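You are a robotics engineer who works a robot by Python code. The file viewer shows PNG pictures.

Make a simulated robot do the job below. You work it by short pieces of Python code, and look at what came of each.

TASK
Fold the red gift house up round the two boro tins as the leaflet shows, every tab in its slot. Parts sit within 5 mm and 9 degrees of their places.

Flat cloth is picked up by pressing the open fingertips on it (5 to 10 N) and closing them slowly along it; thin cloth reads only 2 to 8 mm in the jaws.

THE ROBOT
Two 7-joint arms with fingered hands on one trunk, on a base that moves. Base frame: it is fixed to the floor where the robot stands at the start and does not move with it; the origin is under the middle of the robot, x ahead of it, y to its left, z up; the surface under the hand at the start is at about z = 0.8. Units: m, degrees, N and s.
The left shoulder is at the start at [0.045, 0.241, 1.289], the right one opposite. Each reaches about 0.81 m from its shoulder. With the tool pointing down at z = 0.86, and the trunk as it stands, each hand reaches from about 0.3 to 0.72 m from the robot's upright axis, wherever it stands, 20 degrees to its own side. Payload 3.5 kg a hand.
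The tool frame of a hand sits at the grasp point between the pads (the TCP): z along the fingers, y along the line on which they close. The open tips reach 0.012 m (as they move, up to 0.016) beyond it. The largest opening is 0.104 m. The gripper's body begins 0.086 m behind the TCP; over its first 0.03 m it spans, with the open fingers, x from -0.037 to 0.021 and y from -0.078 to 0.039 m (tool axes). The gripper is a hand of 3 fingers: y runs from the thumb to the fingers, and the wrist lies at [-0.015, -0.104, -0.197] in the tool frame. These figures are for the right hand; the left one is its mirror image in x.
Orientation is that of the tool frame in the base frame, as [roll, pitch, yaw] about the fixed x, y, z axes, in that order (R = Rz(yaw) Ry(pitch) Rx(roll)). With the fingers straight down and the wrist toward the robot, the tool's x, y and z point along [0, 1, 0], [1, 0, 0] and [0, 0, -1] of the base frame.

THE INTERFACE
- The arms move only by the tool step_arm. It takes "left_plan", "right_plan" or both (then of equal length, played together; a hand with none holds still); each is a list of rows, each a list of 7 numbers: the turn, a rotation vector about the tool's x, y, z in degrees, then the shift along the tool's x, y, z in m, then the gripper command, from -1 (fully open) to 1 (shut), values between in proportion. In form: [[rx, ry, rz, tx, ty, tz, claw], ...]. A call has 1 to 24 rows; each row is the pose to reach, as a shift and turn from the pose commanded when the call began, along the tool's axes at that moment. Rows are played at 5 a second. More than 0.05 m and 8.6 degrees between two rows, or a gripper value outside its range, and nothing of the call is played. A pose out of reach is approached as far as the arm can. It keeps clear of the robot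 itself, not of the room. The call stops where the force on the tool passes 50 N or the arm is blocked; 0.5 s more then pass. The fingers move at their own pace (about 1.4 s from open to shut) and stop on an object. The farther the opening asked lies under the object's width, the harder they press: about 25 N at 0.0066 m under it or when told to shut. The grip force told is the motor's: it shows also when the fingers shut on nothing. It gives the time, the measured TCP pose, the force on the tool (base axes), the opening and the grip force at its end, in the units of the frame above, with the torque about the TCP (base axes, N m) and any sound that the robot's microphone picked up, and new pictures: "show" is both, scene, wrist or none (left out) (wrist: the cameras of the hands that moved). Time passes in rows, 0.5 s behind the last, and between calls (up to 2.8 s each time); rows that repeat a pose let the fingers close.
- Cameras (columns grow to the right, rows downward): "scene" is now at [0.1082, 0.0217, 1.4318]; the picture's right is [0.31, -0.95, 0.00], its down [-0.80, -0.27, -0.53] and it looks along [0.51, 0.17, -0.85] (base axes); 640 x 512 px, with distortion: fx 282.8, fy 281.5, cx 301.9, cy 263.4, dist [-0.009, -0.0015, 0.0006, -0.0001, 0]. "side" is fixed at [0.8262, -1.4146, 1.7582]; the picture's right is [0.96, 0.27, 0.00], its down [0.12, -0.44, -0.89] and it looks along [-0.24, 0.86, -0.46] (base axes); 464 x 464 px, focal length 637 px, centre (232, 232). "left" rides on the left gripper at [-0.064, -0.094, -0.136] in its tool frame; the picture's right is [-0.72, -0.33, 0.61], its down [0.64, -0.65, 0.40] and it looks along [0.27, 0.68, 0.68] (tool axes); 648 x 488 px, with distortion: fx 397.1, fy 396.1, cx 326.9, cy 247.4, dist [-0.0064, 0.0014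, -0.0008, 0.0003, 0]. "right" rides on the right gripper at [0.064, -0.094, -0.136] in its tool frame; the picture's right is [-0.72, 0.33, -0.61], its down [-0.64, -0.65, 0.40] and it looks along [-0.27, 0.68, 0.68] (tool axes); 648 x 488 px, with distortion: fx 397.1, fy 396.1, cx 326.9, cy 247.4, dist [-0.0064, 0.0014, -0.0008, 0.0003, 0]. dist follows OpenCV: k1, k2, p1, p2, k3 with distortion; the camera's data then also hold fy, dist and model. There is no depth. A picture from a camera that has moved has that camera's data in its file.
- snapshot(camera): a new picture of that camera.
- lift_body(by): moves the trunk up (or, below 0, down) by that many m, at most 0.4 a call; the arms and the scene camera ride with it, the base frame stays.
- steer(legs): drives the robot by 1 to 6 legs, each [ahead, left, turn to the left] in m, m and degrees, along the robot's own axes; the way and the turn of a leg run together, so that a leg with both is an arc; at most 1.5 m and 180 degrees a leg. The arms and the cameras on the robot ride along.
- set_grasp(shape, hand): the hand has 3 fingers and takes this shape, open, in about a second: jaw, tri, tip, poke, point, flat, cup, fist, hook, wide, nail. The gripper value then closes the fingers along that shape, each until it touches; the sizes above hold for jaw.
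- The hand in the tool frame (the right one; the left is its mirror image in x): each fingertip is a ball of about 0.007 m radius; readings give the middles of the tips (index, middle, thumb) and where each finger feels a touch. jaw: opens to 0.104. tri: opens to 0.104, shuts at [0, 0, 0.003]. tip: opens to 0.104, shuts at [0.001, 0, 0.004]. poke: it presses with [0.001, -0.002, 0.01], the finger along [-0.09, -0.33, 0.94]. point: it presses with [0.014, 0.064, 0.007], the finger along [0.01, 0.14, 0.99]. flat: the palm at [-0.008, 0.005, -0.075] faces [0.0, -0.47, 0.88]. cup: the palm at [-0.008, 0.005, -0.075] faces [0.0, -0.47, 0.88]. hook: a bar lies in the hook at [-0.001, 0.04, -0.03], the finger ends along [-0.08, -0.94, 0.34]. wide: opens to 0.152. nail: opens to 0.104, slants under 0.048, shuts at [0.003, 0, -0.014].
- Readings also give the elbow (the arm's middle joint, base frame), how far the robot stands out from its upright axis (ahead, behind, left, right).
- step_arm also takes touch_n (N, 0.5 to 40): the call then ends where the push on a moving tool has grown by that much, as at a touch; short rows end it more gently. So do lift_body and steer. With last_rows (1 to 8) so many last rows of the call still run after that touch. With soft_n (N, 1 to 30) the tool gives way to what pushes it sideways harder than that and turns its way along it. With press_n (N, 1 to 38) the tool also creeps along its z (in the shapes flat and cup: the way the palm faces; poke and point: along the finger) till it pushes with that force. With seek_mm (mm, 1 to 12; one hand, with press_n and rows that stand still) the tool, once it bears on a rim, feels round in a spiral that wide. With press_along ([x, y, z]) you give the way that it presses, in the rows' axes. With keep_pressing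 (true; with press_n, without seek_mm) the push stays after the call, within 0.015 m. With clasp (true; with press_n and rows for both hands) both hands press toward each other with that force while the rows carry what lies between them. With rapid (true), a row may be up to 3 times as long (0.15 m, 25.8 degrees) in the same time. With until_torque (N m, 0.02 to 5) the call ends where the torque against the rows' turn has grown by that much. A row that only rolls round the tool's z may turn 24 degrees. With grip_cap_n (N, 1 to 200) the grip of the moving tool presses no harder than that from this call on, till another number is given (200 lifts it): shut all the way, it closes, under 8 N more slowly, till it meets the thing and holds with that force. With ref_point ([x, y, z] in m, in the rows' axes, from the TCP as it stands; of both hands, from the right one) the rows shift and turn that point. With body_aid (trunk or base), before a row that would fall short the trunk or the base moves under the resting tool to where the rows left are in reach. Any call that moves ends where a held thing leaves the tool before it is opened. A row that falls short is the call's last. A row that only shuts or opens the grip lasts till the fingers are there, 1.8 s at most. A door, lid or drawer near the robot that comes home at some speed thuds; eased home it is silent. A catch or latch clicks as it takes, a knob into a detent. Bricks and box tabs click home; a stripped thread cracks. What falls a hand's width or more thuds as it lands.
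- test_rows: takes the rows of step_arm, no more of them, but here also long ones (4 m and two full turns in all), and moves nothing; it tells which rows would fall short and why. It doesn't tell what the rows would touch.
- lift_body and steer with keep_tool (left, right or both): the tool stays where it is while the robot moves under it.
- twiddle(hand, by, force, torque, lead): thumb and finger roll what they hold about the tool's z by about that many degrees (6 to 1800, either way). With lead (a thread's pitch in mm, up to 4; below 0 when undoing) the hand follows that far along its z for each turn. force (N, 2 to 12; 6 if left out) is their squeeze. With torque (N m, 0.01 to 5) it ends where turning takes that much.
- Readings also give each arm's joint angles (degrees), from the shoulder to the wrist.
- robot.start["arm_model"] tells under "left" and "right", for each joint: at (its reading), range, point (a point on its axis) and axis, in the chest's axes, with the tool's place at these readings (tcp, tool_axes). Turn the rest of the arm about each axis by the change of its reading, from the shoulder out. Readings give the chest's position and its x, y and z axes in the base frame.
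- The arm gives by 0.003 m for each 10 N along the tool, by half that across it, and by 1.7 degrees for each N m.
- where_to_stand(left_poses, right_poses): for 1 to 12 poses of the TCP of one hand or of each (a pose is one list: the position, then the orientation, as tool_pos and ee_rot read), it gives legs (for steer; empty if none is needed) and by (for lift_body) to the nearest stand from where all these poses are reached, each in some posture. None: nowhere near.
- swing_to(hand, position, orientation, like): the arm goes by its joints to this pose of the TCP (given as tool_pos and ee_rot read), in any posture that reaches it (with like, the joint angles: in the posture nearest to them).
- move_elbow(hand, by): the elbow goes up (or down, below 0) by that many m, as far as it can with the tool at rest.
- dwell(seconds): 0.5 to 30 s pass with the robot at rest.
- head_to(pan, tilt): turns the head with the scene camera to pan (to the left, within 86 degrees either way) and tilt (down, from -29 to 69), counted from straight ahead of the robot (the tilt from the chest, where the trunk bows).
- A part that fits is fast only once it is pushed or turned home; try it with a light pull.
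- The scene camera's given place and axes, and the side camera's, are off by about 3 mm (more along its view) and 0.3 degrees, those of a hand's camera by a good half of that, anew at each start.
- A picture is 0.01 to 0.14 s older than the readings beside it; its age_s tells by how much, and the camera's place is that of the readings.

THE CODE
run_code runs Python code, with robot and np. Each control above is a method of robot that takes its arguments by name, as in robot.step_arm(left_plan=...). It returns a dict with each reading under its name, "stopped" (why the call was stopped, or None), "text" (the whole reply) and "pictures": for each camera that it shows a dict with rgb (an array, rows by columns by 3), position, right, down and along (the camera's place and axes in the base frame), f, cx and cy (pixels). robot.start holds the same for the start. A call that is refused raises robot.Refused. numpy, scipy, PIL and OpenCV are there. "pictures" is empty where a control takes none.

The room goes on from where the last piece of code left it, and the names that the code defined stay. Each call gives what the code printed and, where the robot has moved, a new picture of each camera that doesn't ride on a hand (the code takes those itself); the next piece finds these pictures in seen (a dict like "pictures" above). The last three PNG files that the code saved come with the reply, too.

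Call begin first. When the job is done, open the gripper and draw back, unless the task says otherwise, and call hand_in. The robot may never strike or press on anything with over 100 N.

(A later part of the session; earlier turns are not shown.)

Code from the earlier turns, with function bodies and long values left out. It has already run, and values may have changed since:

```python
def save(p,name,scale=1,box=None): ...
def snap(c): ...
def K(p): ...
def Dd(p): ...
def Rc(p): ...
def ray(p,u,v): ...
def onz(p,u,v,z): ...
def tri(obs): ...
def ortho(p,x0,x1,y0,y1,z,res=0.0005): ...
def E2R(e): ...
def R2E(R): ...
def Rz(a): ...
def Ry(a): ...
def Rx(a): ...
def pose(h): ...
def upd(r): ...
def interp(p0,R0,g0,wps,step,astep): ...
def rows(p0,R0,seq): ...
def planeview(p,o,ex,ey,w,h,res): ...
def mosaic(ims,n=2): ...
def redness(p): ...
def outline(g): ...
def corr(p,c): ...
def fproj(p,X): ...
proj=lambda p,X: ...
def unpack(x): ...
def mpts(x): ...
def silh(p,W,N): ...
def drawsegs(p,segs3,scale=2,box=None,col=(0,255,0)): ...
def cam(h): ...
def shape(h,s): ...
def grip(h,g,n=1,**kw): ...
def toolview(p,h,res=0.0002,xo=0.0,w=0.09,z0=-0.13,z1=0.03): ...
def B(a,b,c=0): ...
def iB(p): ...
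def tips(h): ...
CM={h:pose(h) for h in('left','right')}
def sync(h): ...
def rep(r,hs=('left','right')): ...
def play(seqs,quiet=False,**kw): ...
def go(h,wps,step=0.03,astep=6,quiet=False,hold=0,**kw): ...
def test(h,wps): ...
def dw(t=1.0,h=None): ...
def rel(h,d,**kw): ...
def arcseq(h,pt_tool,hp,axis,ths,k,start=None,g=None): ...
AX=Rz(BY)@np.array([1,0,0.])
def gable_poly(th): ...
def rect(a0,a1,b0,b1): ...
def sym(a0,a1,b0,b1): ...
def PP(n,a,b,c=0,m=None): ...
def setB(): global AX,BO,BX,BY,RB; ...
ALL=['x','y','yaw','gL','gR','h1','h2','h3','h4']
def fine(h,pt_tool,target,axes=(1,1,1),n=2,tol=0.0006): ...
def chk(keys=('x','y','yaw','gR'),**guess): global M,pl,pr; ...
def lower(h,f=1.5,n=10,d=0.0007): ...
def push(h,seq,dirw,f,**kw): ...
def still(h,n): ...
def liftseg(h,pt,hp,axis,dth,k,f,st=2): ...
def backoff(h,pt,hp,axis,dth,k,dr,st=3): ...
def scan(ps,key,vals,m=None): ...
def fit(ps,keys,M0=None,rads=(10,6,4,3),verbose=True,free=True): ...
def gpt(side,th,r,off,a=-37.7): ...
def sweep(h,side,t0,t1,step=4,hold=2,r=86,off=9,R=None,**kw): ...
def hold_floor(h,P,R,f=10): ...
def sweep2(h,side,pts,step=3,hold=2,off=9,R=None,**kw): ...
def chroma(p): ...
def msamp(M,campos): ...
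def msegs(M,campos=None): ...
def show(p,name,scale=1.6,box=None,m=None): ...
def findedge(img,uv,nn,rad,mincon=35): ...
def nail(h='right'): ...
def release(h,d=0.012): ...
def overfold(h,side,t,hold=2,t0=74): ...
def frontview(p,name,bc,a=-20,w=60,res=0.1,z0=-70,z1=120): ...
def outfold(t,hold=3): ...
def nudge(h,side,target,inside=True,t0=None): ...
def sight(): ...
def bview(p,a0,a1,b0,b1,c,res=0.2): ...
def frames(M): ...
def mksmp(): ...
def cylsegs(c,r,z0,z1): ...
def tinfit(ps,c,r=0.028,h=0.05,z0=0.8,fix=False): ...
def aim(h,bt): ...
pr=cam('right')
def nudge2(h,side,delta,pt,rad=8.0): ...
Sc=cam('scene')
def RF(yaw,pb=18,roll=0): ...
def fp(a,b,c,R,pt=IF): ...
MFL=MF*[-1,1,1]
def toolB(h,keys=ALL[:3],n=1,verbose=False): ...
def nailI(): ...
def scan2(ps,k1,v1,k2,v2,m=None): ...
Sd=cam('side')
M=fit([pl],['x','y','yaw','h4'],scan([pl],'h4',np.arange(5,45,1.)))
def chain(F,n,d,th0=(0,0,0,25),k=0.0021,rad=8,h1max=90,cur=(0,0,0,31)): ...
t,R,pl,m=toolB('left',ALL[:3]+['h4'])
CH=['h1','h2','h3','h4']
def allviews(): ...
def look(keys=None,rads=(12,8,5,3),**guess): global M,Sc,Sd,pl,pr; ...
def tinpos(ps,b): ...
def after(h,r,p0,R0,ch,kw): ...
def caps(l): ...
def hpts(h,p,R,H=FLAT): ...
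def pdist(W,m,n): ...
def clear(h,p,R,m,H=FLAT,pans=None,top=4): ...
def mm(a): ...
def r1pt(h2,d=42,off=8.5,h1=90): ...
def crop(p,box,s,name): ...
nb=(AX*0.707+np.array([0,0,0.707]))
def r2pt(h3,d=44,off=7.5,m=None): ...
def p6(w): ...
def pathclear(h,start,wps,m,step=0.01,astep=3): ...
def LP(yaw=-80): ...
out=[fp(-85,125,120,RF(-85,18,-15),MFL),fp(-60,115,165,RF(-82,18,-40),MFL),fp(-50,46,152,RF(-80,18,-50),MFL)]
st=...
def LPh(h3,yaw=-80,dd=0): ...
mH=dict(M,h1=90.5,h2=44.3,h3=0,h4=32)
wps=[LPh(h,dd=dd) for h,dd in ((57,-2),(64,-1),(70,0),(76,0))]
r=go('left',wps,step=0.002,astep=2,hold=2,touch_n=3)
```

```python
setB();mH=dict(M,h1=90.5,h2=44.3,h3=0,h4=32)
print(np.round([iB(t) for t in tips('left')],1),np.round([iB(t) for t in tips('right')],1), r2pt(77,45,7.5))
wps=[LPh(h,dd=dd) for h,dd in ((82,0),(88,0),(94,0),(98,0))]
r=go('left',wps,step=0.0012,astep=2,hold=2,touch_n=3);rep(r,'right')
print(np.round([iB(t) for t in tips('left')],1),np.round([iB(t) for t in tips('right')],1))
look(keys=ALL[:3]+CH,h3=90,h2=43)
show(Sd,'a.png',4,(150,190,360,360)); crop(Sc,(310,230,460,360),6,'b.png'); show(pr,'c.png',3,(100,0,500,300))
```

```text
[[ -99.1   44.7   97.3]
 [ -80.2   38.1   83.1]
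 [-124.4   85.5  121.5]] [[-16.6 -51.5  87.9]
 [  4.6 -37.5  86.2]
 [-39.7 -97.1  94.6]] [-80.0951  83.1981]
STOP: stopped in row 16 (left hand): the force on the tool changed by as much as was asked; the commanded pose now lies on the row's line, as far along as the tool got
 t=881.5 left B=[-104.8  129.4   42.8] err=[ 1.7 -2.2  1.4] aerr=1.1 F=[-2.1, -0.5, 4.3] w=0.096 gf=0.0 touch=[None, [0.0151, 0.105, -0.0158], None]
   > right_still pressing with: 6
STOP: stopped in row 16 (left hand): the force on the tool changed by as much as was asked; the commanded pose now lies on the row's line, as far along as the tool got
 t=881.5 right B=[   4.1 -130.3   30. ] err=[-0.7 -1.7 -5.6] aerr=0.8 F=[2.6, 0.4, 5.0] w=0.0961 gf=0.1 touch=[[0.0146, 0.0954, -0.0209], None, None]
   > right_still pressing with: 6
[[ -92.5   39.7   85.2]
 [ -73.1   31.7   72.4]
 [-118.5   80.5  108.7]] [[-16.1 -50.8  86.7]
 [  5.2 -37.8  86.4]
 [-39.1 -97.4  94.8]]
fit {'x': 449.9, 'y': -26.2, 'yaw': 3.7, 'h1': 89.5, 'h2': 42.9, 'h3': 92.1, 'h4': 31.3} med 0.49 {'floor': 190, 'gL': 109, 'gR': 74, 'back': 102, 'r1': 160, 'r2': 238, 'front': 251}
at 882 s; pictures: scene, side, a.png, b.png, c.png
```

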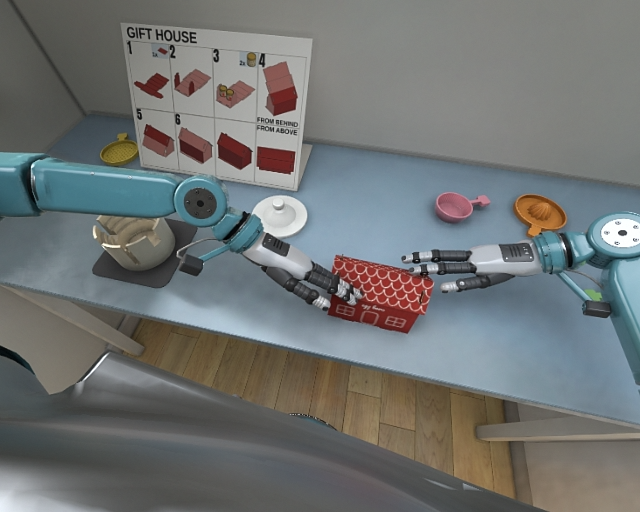

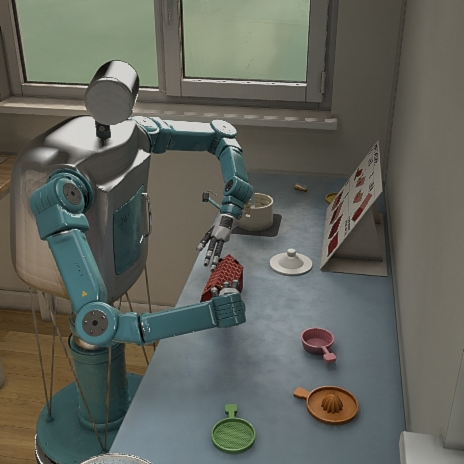

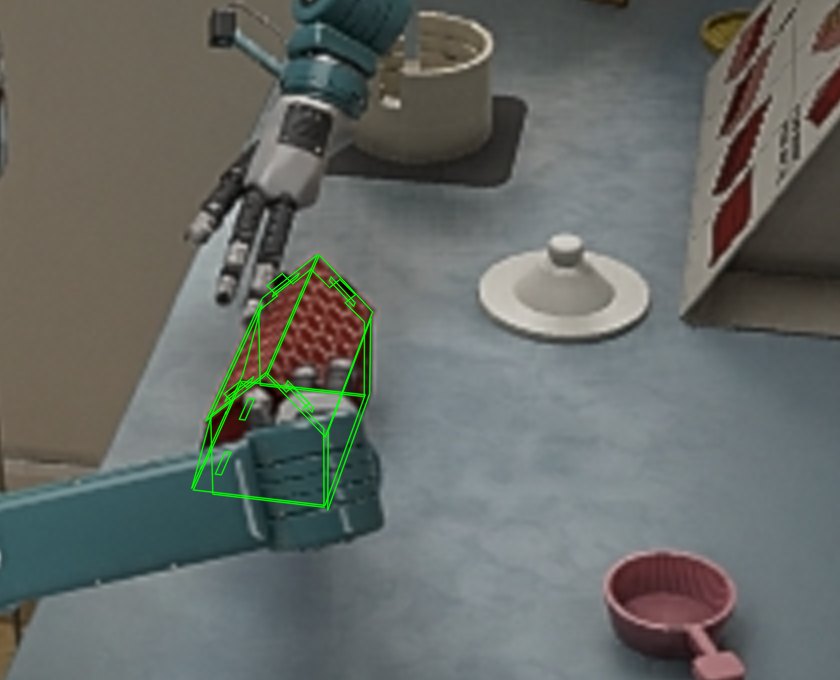

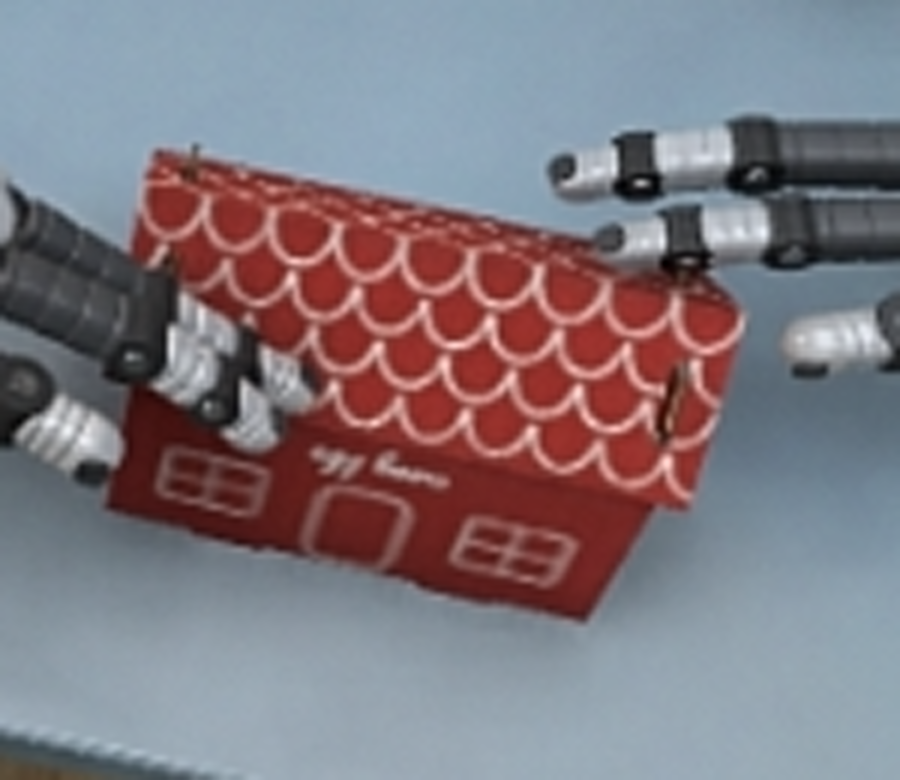

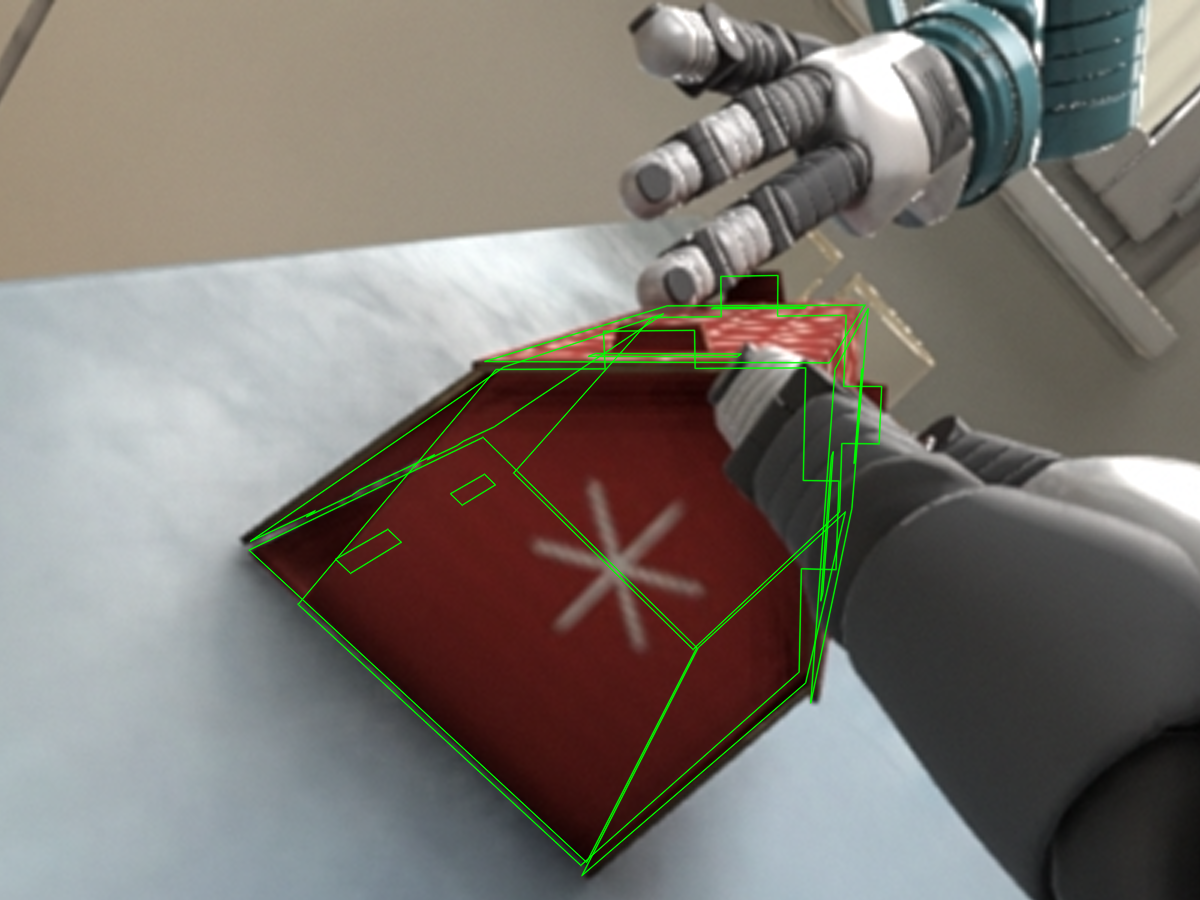

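```python
setB()
p_,R_=pose('right')
# lift clear along the roof's normal, then go up the slope and press again
CMr=CM['right']
r=rel('right',nb*0.006,step=0.002,hold=1)
print(np.round([iB(t) for t in tips('right')],1), r.get('right_touch'))
```

```text
t=882.9 right B=[   9.  -129.    32.7] err=[-3.1  0.6 -7.1] aerr=0.2 F=[0.5, 1.4, 2.0] w=0.0961 gf=0.1 touch=[[0.0164, 0.0919, -0.0192], None, None]
[[-13.7 -50.1  87. ]
 [  8.2 -36.1  88.5]
 [-35.1 -96.4  97. ]] [[0.0164, 0.0919, -0.0192], None, None]
at 883 s; pictures: scene, side
```

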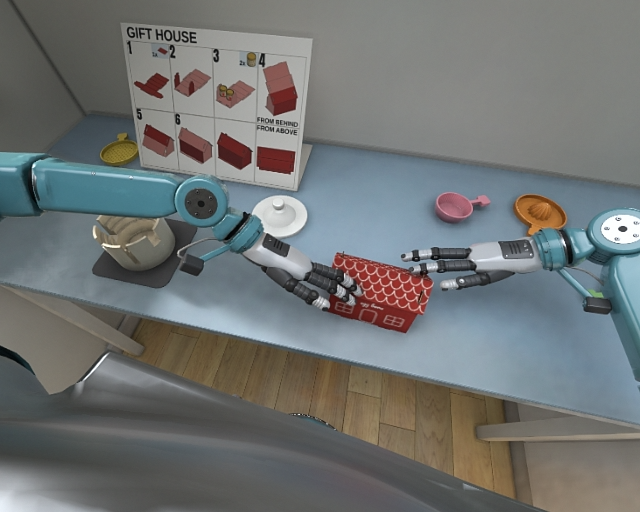

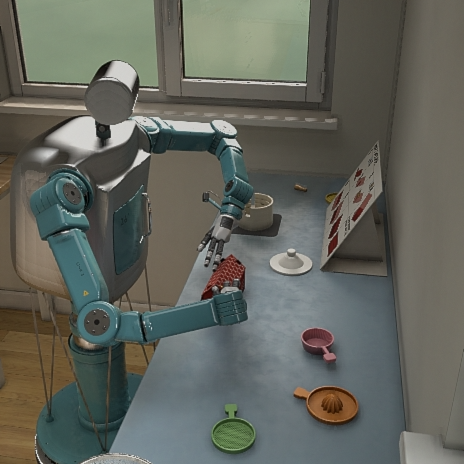

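```python
r=rel('right',np.array([0,0,0.008])+AX*0.003,step=0.003,hold=2);sync('right');rep(r,'left')
print(np.round([iB(t) for t in tips('right')],1), r.get('right_touch'))
look(keys=ALL[:3]+CH)
show(Sd,'a.png',4,(150,190,360,360)); crop(Sc,(310,230,460,360),6,'b.png'); show(pr,'c.png',3,(100,0,500,300))
```

```text
t=884.2 right B=[  14.2 -130.9   39.7] err=[-0.9 -1.4 -8.1] aerr=0.3 F=[-0.1, -0.14, -0.15] w=0.0 gf=0.1 touch=None
 t=884.2 left B=[-105.3  127.5   41.4] err=[ 1.5 -1.3 -0. ] aerr=0.4 F=[-0.5, 0.23, 2.14] w=0.096 gf=0.1 touch=[None, [0.0161, 0.1066, -0.0168], None]
[[ -8.8 -50.7  95. ]
 [ 12.9 -37.7  95. ]
 [-30.2 -98.2 103.9]] None
fit {'x': 453.5, 'y': -27.5, 'yaw': 1.5, 'h1': 90.8, 'h2': 41.5, 'h3': 93.3, 'h4': 30.9} med 0.54 {'floor': 171, 'gL': 107, 'gR': 87, 'back': 119, 'r1': 186, 'r2': 236, 'front': 230}
at 884 s; pictures: scene, side, a.png, b.png, c.png
```

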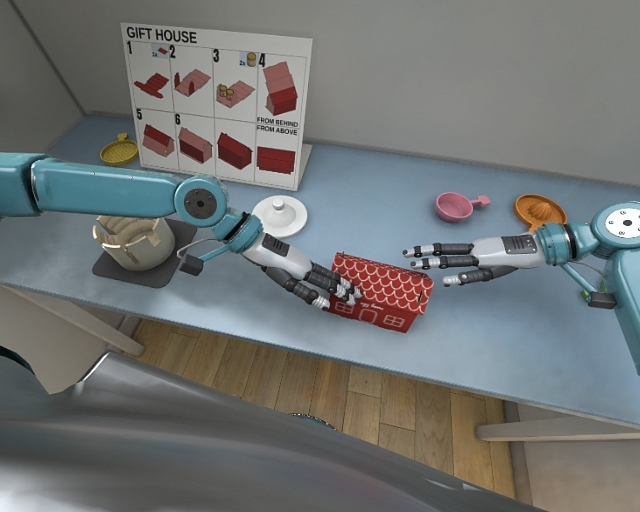

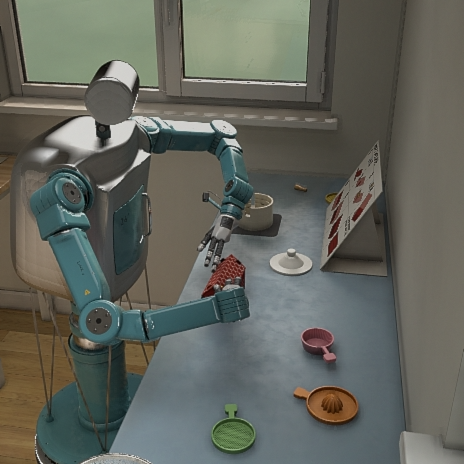

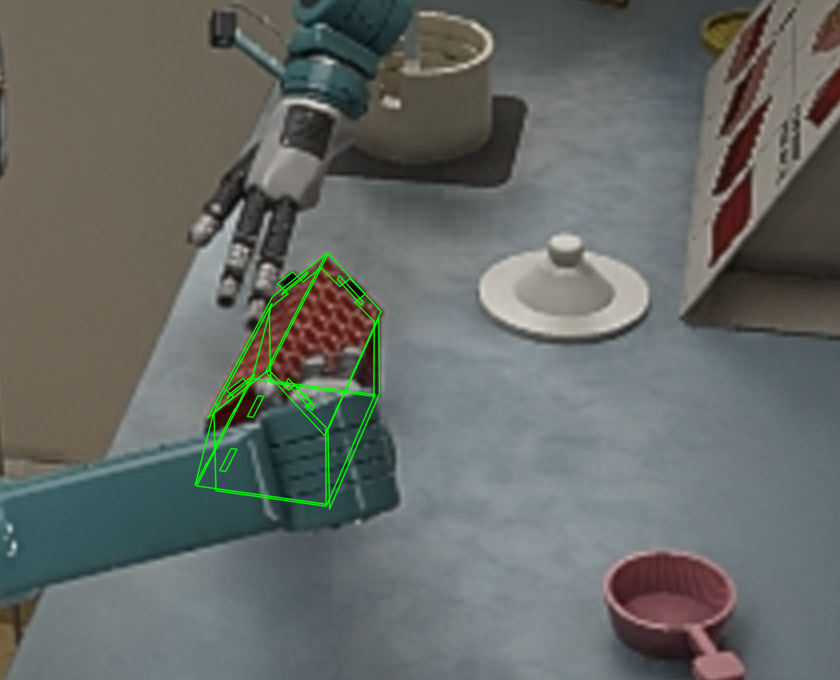

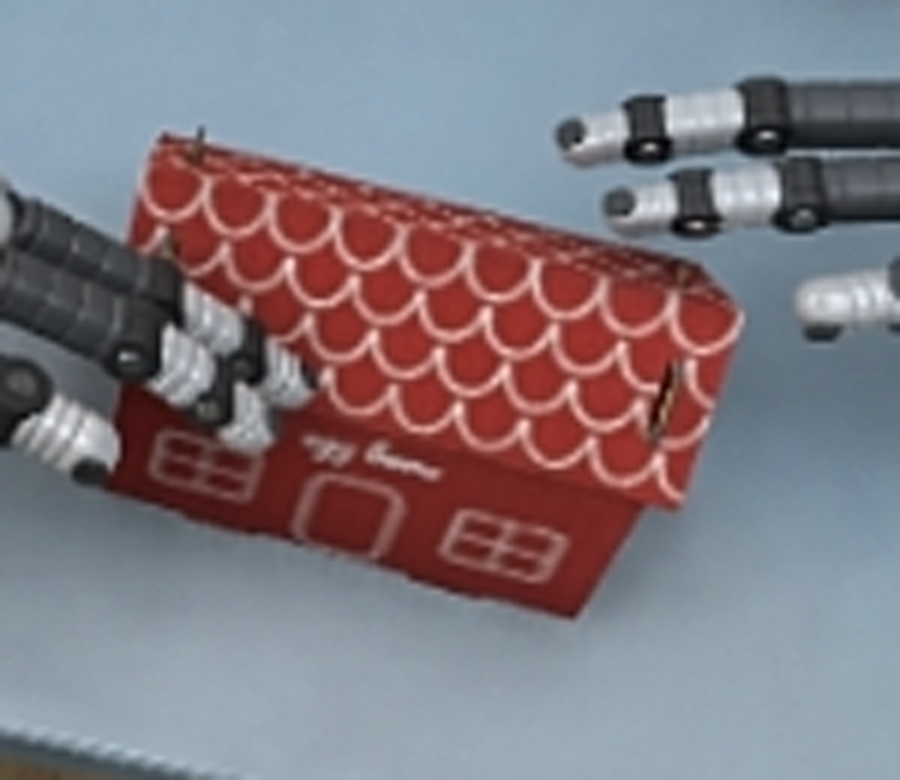

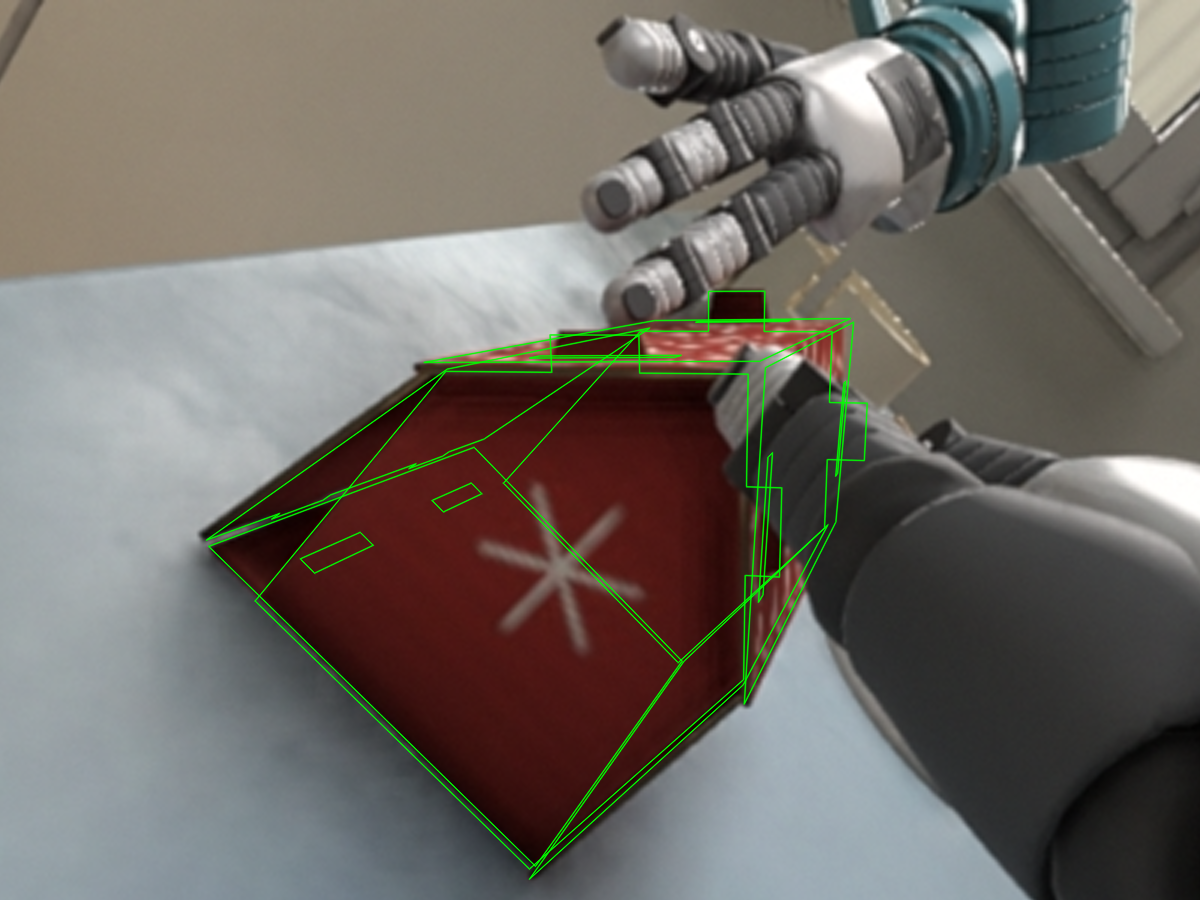

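```python
setB()
rid=iB(PP('r2',0,0));print(rid,np.round([iB(t) for t in tips('left')],1),np.round([iB(t) for t in tips('right')],1))
Rr=RF(94,20)
wps=[fp(-12,-45,116,Rr),fp(-36,-32,118,Rr)]
print(clear('right',*fp(-36,-32,108,Rr),M))
test('right',wps+[fp(-36,-32,106,Rr)])
r=go('right',wps,step=0.008,astep=3,hold=1)
print(np.round([iB(t) for t in tips('right')],1))
look(keys=ALL[:3]+CH)
setB();print(iB(PP('r2',0,0)),np.round([iB(t) for t in tips('right')],1))
show(Sd,'a.png',4,(150,190,360,360)); crop(Sc,(310,230,460,360),6,'b.png'); show(pl,'c.png',3,(100,50,500,350))
```

```text
[-36.5034  -0.     102.1946] [[ -96.    35.5   82.9]
 [ -75.1   28.6   71.3]
 [-124.1   74.5  107. ]] [[-10.4 -49.6  95. ]
 [ 10.8 -35.8  95. ]
 [-29.8 -97.9 103.9]]
[(-2.3, 'index', 'r1', (59, -31)), (-2.3, 'index', 'r2', (-5, -31)), (12.2, 'middle', 'r1', (44, -19)), (15.3, 'middle', 'r2', (-19, -19))]
every row is in reach
right fingertips at the last pose, as now bent (base frame): [[0.418, -0.06, 0.907], [0.439, -0.048, 0.907], [0.394, -0.107, 0.916]]
 t=886.1 right B=[ -19.6 -113.3   64.5] err=[-1.  -0.1  1.1] aerr=0.1 F=[-0.1, -0.4, 0.6] w=0.0 gf=0.0 touch=None
[[-38.  -32.  120.1]
 [-15.6 -20.4 120.1]
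 [-62.1 -78.3 128.7]]
fit {'x': 454.1, 'y': -28.8, 'yaw': 1.1, 'h1': 90.7, 'h2': 40.3, 'h3': 95.3, 'h4': 29.1} med 0.44 {'floor': 237, 'gL': 82, 'gR': 104, 'back': 182, 'r1': 200, 'r2': 146, 'front': 204}
[-35.3652  -0.     103.0647] [[-38.4 -30.9 120.1]
 [-16.  -19.2 120.1]
 [-62.2 -77.3 128.7]]
at 886 s; pictures: scene, side, a.png, b.png, c.png
```

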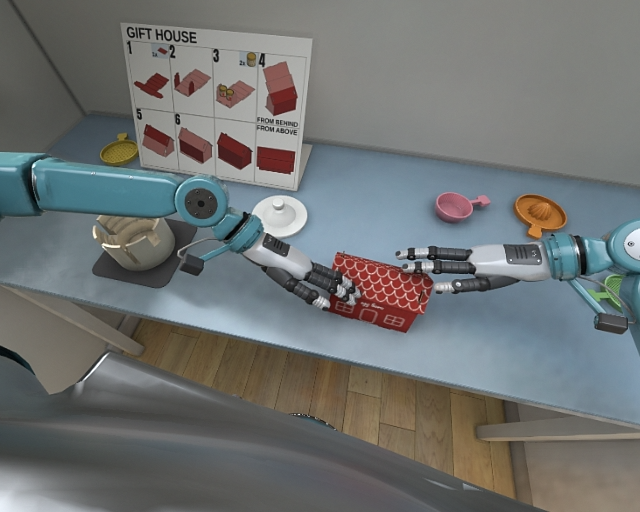

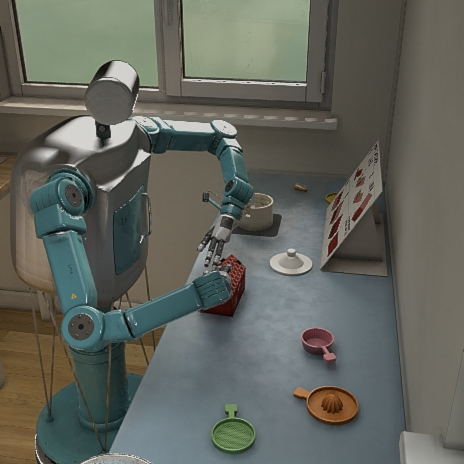

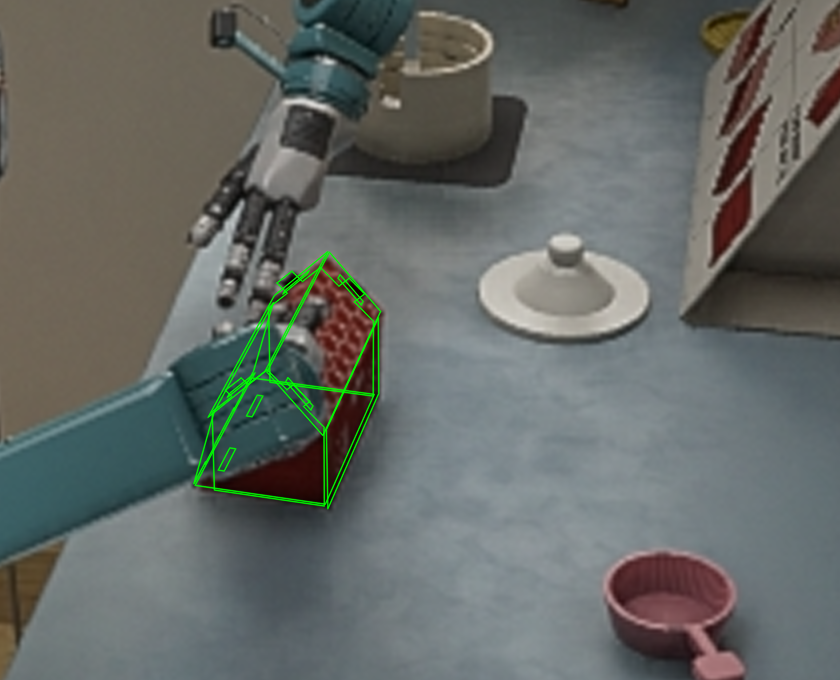

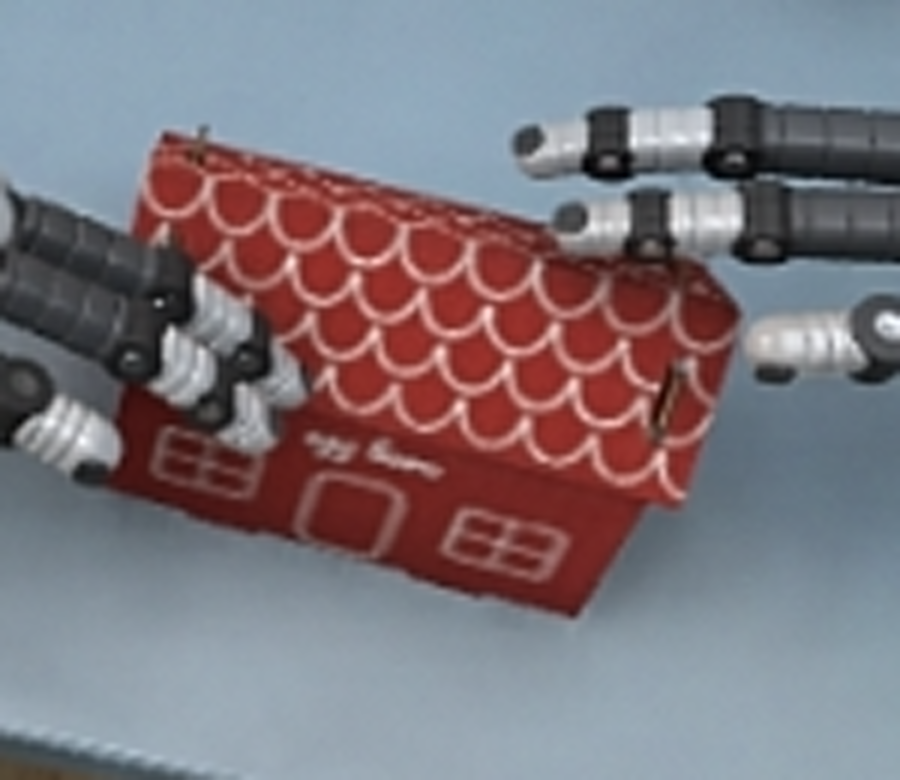

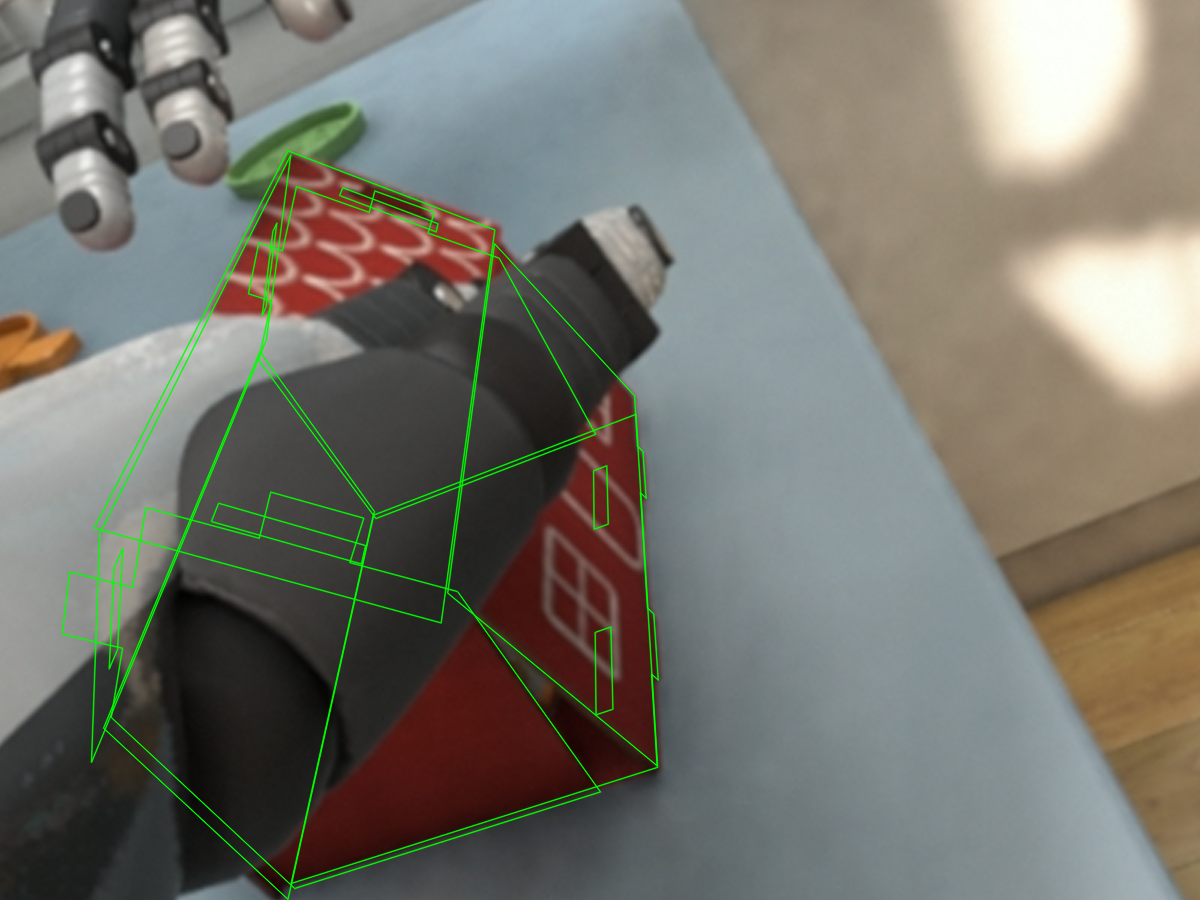

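```python
r=rel('right',AX*0.0018+np.array([0,0,-0.004]),step=0.003,quiet=True)
r=rel('right',[0,0,-0.014],step=0.0015,touch_n=2.5)
print(np.round([iB(t) for t in tips('right')],1))
r=push('right',still('right',10),[0,0,-1],6,keep_pressing=True);rep(r,'left')
print(np.round([iB(t) for t in tips('right')],1))
look(keys=ALL[:3]+CH,h2=43,h3=91)
show(Sd,'a.png',4,(150,190,360,360)); show(pr,'b.png',3,(100,0,500,300)); show(pl,'c.png',3,(100,50,500,350))
```

```text
STOP: stopped in row 10 (right hand): the force on the tool changed by as much as was asked; the commanded pose now lies on the row's line, as far along as the tool got
 t=889.8 right B=[ -19.1 -112.5   47.3] err=[-2.4 -0.5  0. ] aerr=0.5 F=[-0.4, -0.1, 2.7] w=0.0 gf=0.0 touch=[[0.0107, 0.0951, -0.0205], None, None]
[[-36.6 -32.5 106.1]
 [-15.5 -19.9 103.6]
 [-61.7 -78.2 111.8]]
 t=892.4 right B=[ -18.8 -112.8   46.6] err=[-2.1 -0.8  1.8] aerr=1.2 F=[-0.53, 0.45, 5.33] w=0.0 gf=0.0 touch=[[0.0113, 0.0953, -0.0204], None, None]
   > right_still pressing with: 6
 t=892.4 left B=[-115.1  125.3   41.1] err=[ 1.5 -1.3 -0.3] aerr=0.3 F=[-0.47, -0.11, 0.68] w=0.096 gf=0.0 touch=[None, [0.0159, 0.1087, -0.0212], None]
   > right_still pressing with: 6
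[[-37.  -32.1 104.8]
 [-15.3 -21.  104. ]
 [-61.4 -79.3 111.5]]
fit {'x': 457.4, 'y': -30.7, 'yaw': -0.5, 'h1': 91.4, 'h2': 40.3, 'h3': 90.9, 'h4': 28.5} med 0.43 {'floor': 196, 'gL': 96, 'gR': 80, 'back': 170, 'r1': 136, 'r2': 131, 'front': 217}
at 893 s; pictures: scene, side, a.png, b.png, c.png
```

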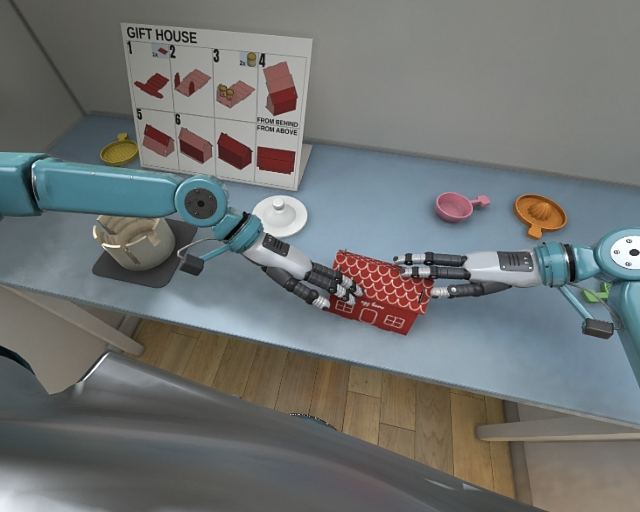

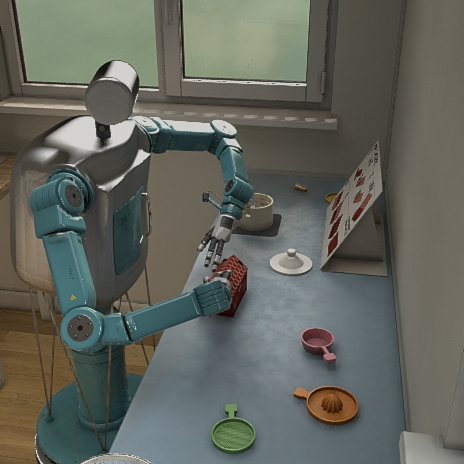

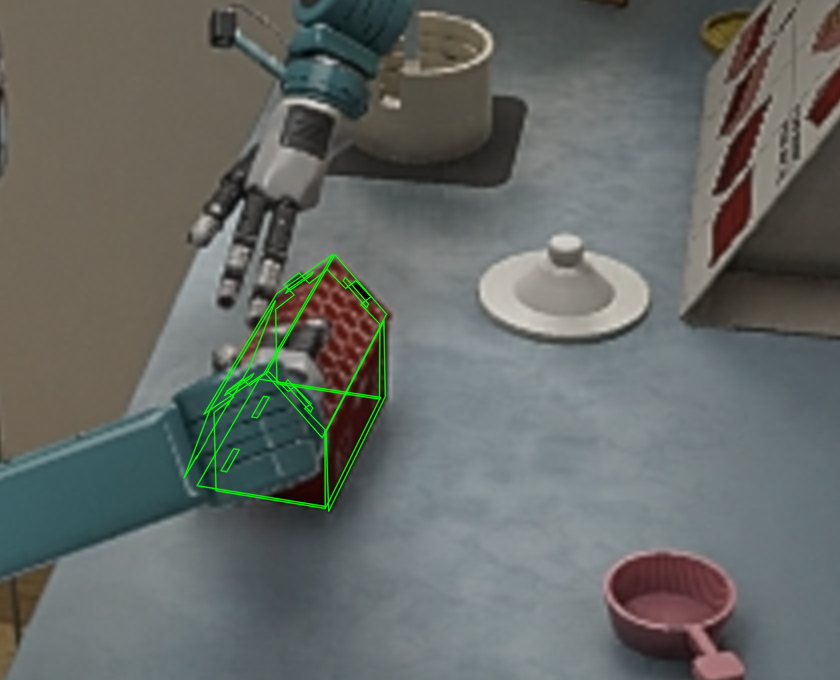

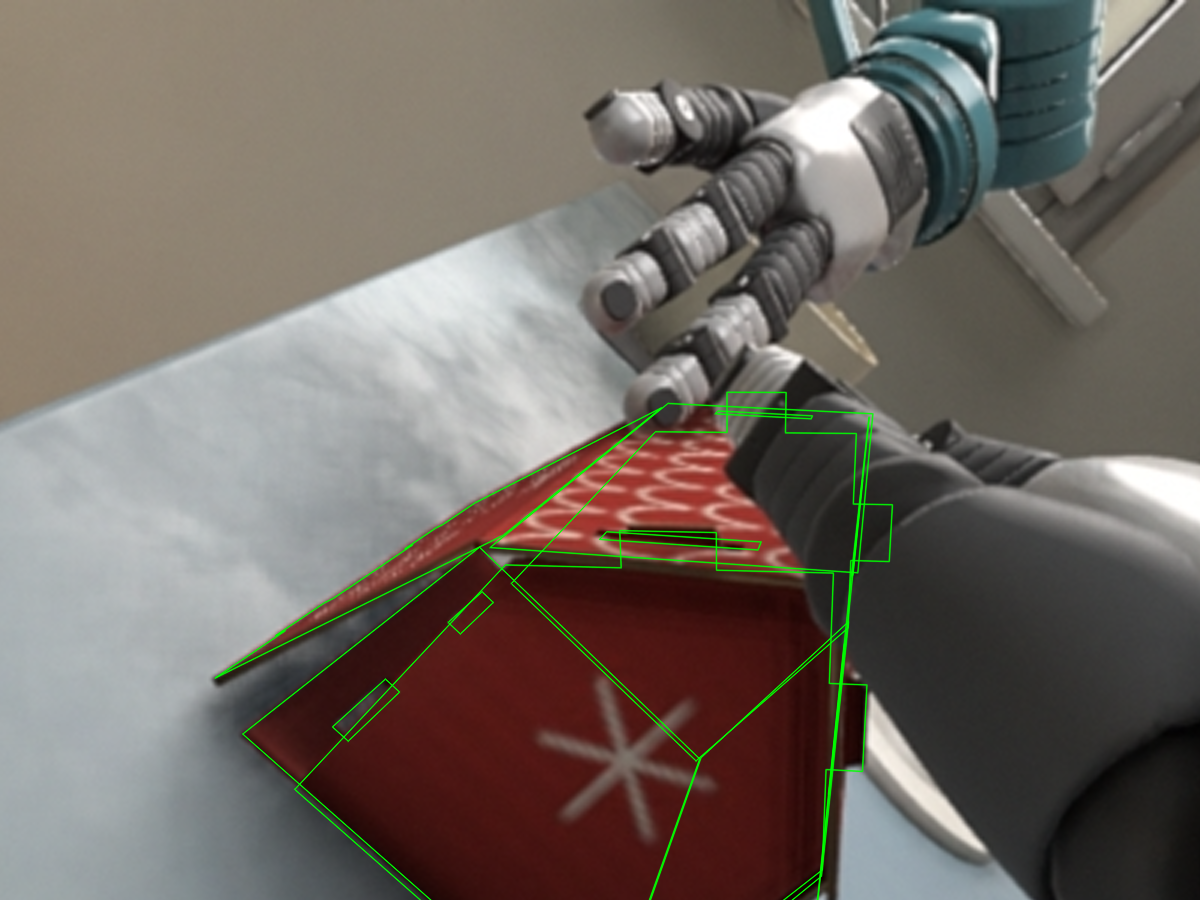

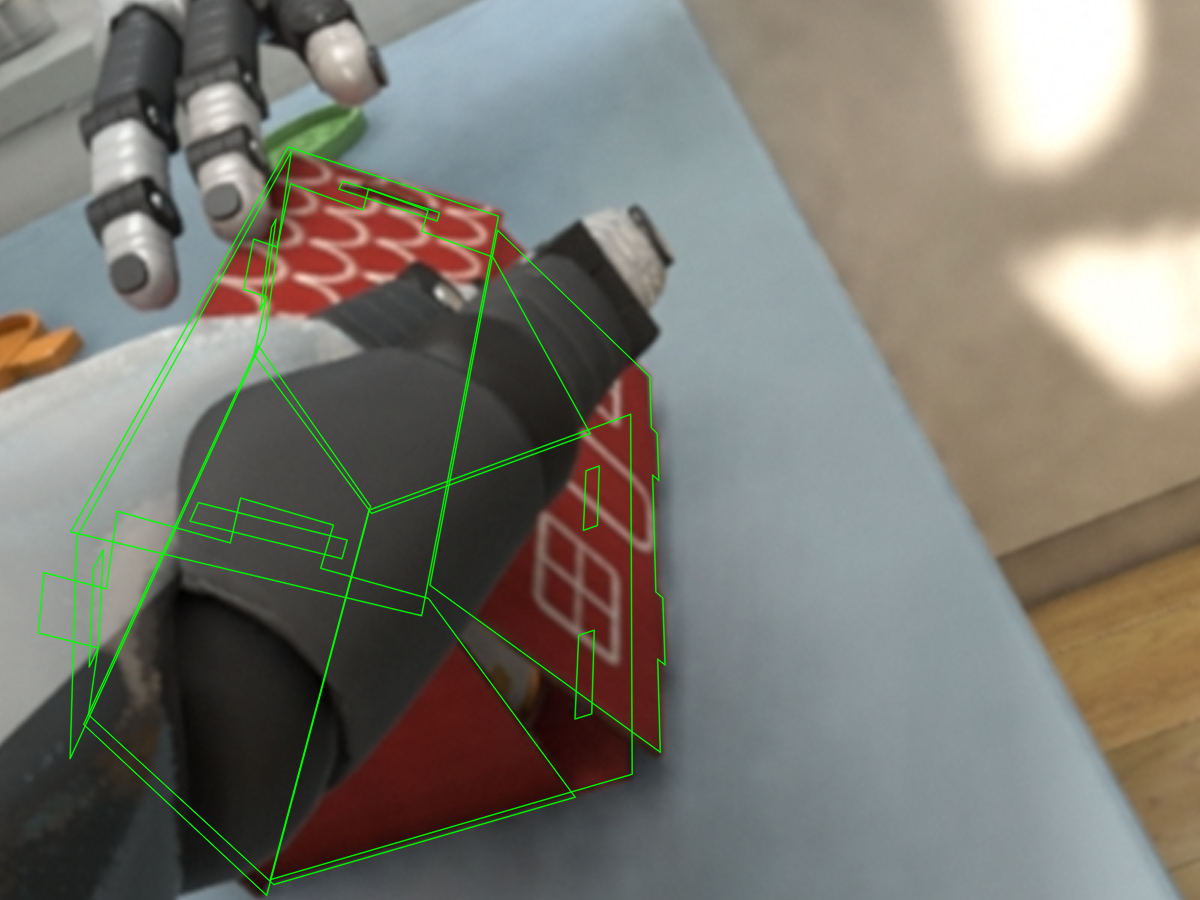

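```python
setB();print(np.round([iB(t) for t in tips('right')],1),np.round([iB(t) for t in tips('left')],1))
r=rel('left',-AX*0.014+np.array([0,0,0.022]),step=0.003,hold=2);rep(r,'right')
print(np.round([iB(t) for t in tips('right')],1),np.round([iB(t) for t in tips('left')],1))
look(keys=ALL[:3]+CH,h2=43,h3=78,h4=31)
show(Sd,'a.png',4,(150,190,360,360)); show(pr,'b.png',2.4,(50,0,550,400)); show(pl,'c.png',3,(100,50,500,350))
```

```text
[[-39.4 -31.2 104.8]
 [-18.  -19.4 104. ]
 [-62.5 -79.1 111.5]] [[-101.1   35.3   82.4]
 [ -76.8   28.3   75. ]
 [-130.4   73.4  106.7]]
 t=894.9 left B=[-136.   125.    64.6] err=[ 1.2 -0.   0.9] aerr=0.1 F=[0.48, -0.38, -0.03] w=0.096 gf=0.1 touch=None
   > right_still pressing with: 6
 t=894.9 right B=[ -18.3 -110.9   47.7] err=[-1.4 -0.5  2.9] aerr=1.2 F=[-0.15, 0.54, 6.62] w=0.0 gf=0.0 touch=[[0.0111, 0.0951, -0.02], None, None]
   > right_still pressing with: 6
[[-38.5 -32.  104.1]
 [-17.3 -19.  105.1]
 [-61.8 -78.7 112.6]] [[-114.9   36.4  105.5]
 [ -93.1   30.3   93.6]
 [-144.2   74.2  129.9]]
fit {'x': 457.9, 'y': -30.2, 'yaw': -0.5, 'h1': 91.8, 'h2': 40.5, 'h3': 77.9, 'h4': 29.1} med 0.4 {'floor': 203, 'gL': 99, 'gR': 66, 'back': 164, 'r1': 131, 'r2': 140, 'front': 206}
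at 895 s; pictures: scene, side, a.png, b.png, c.png
```

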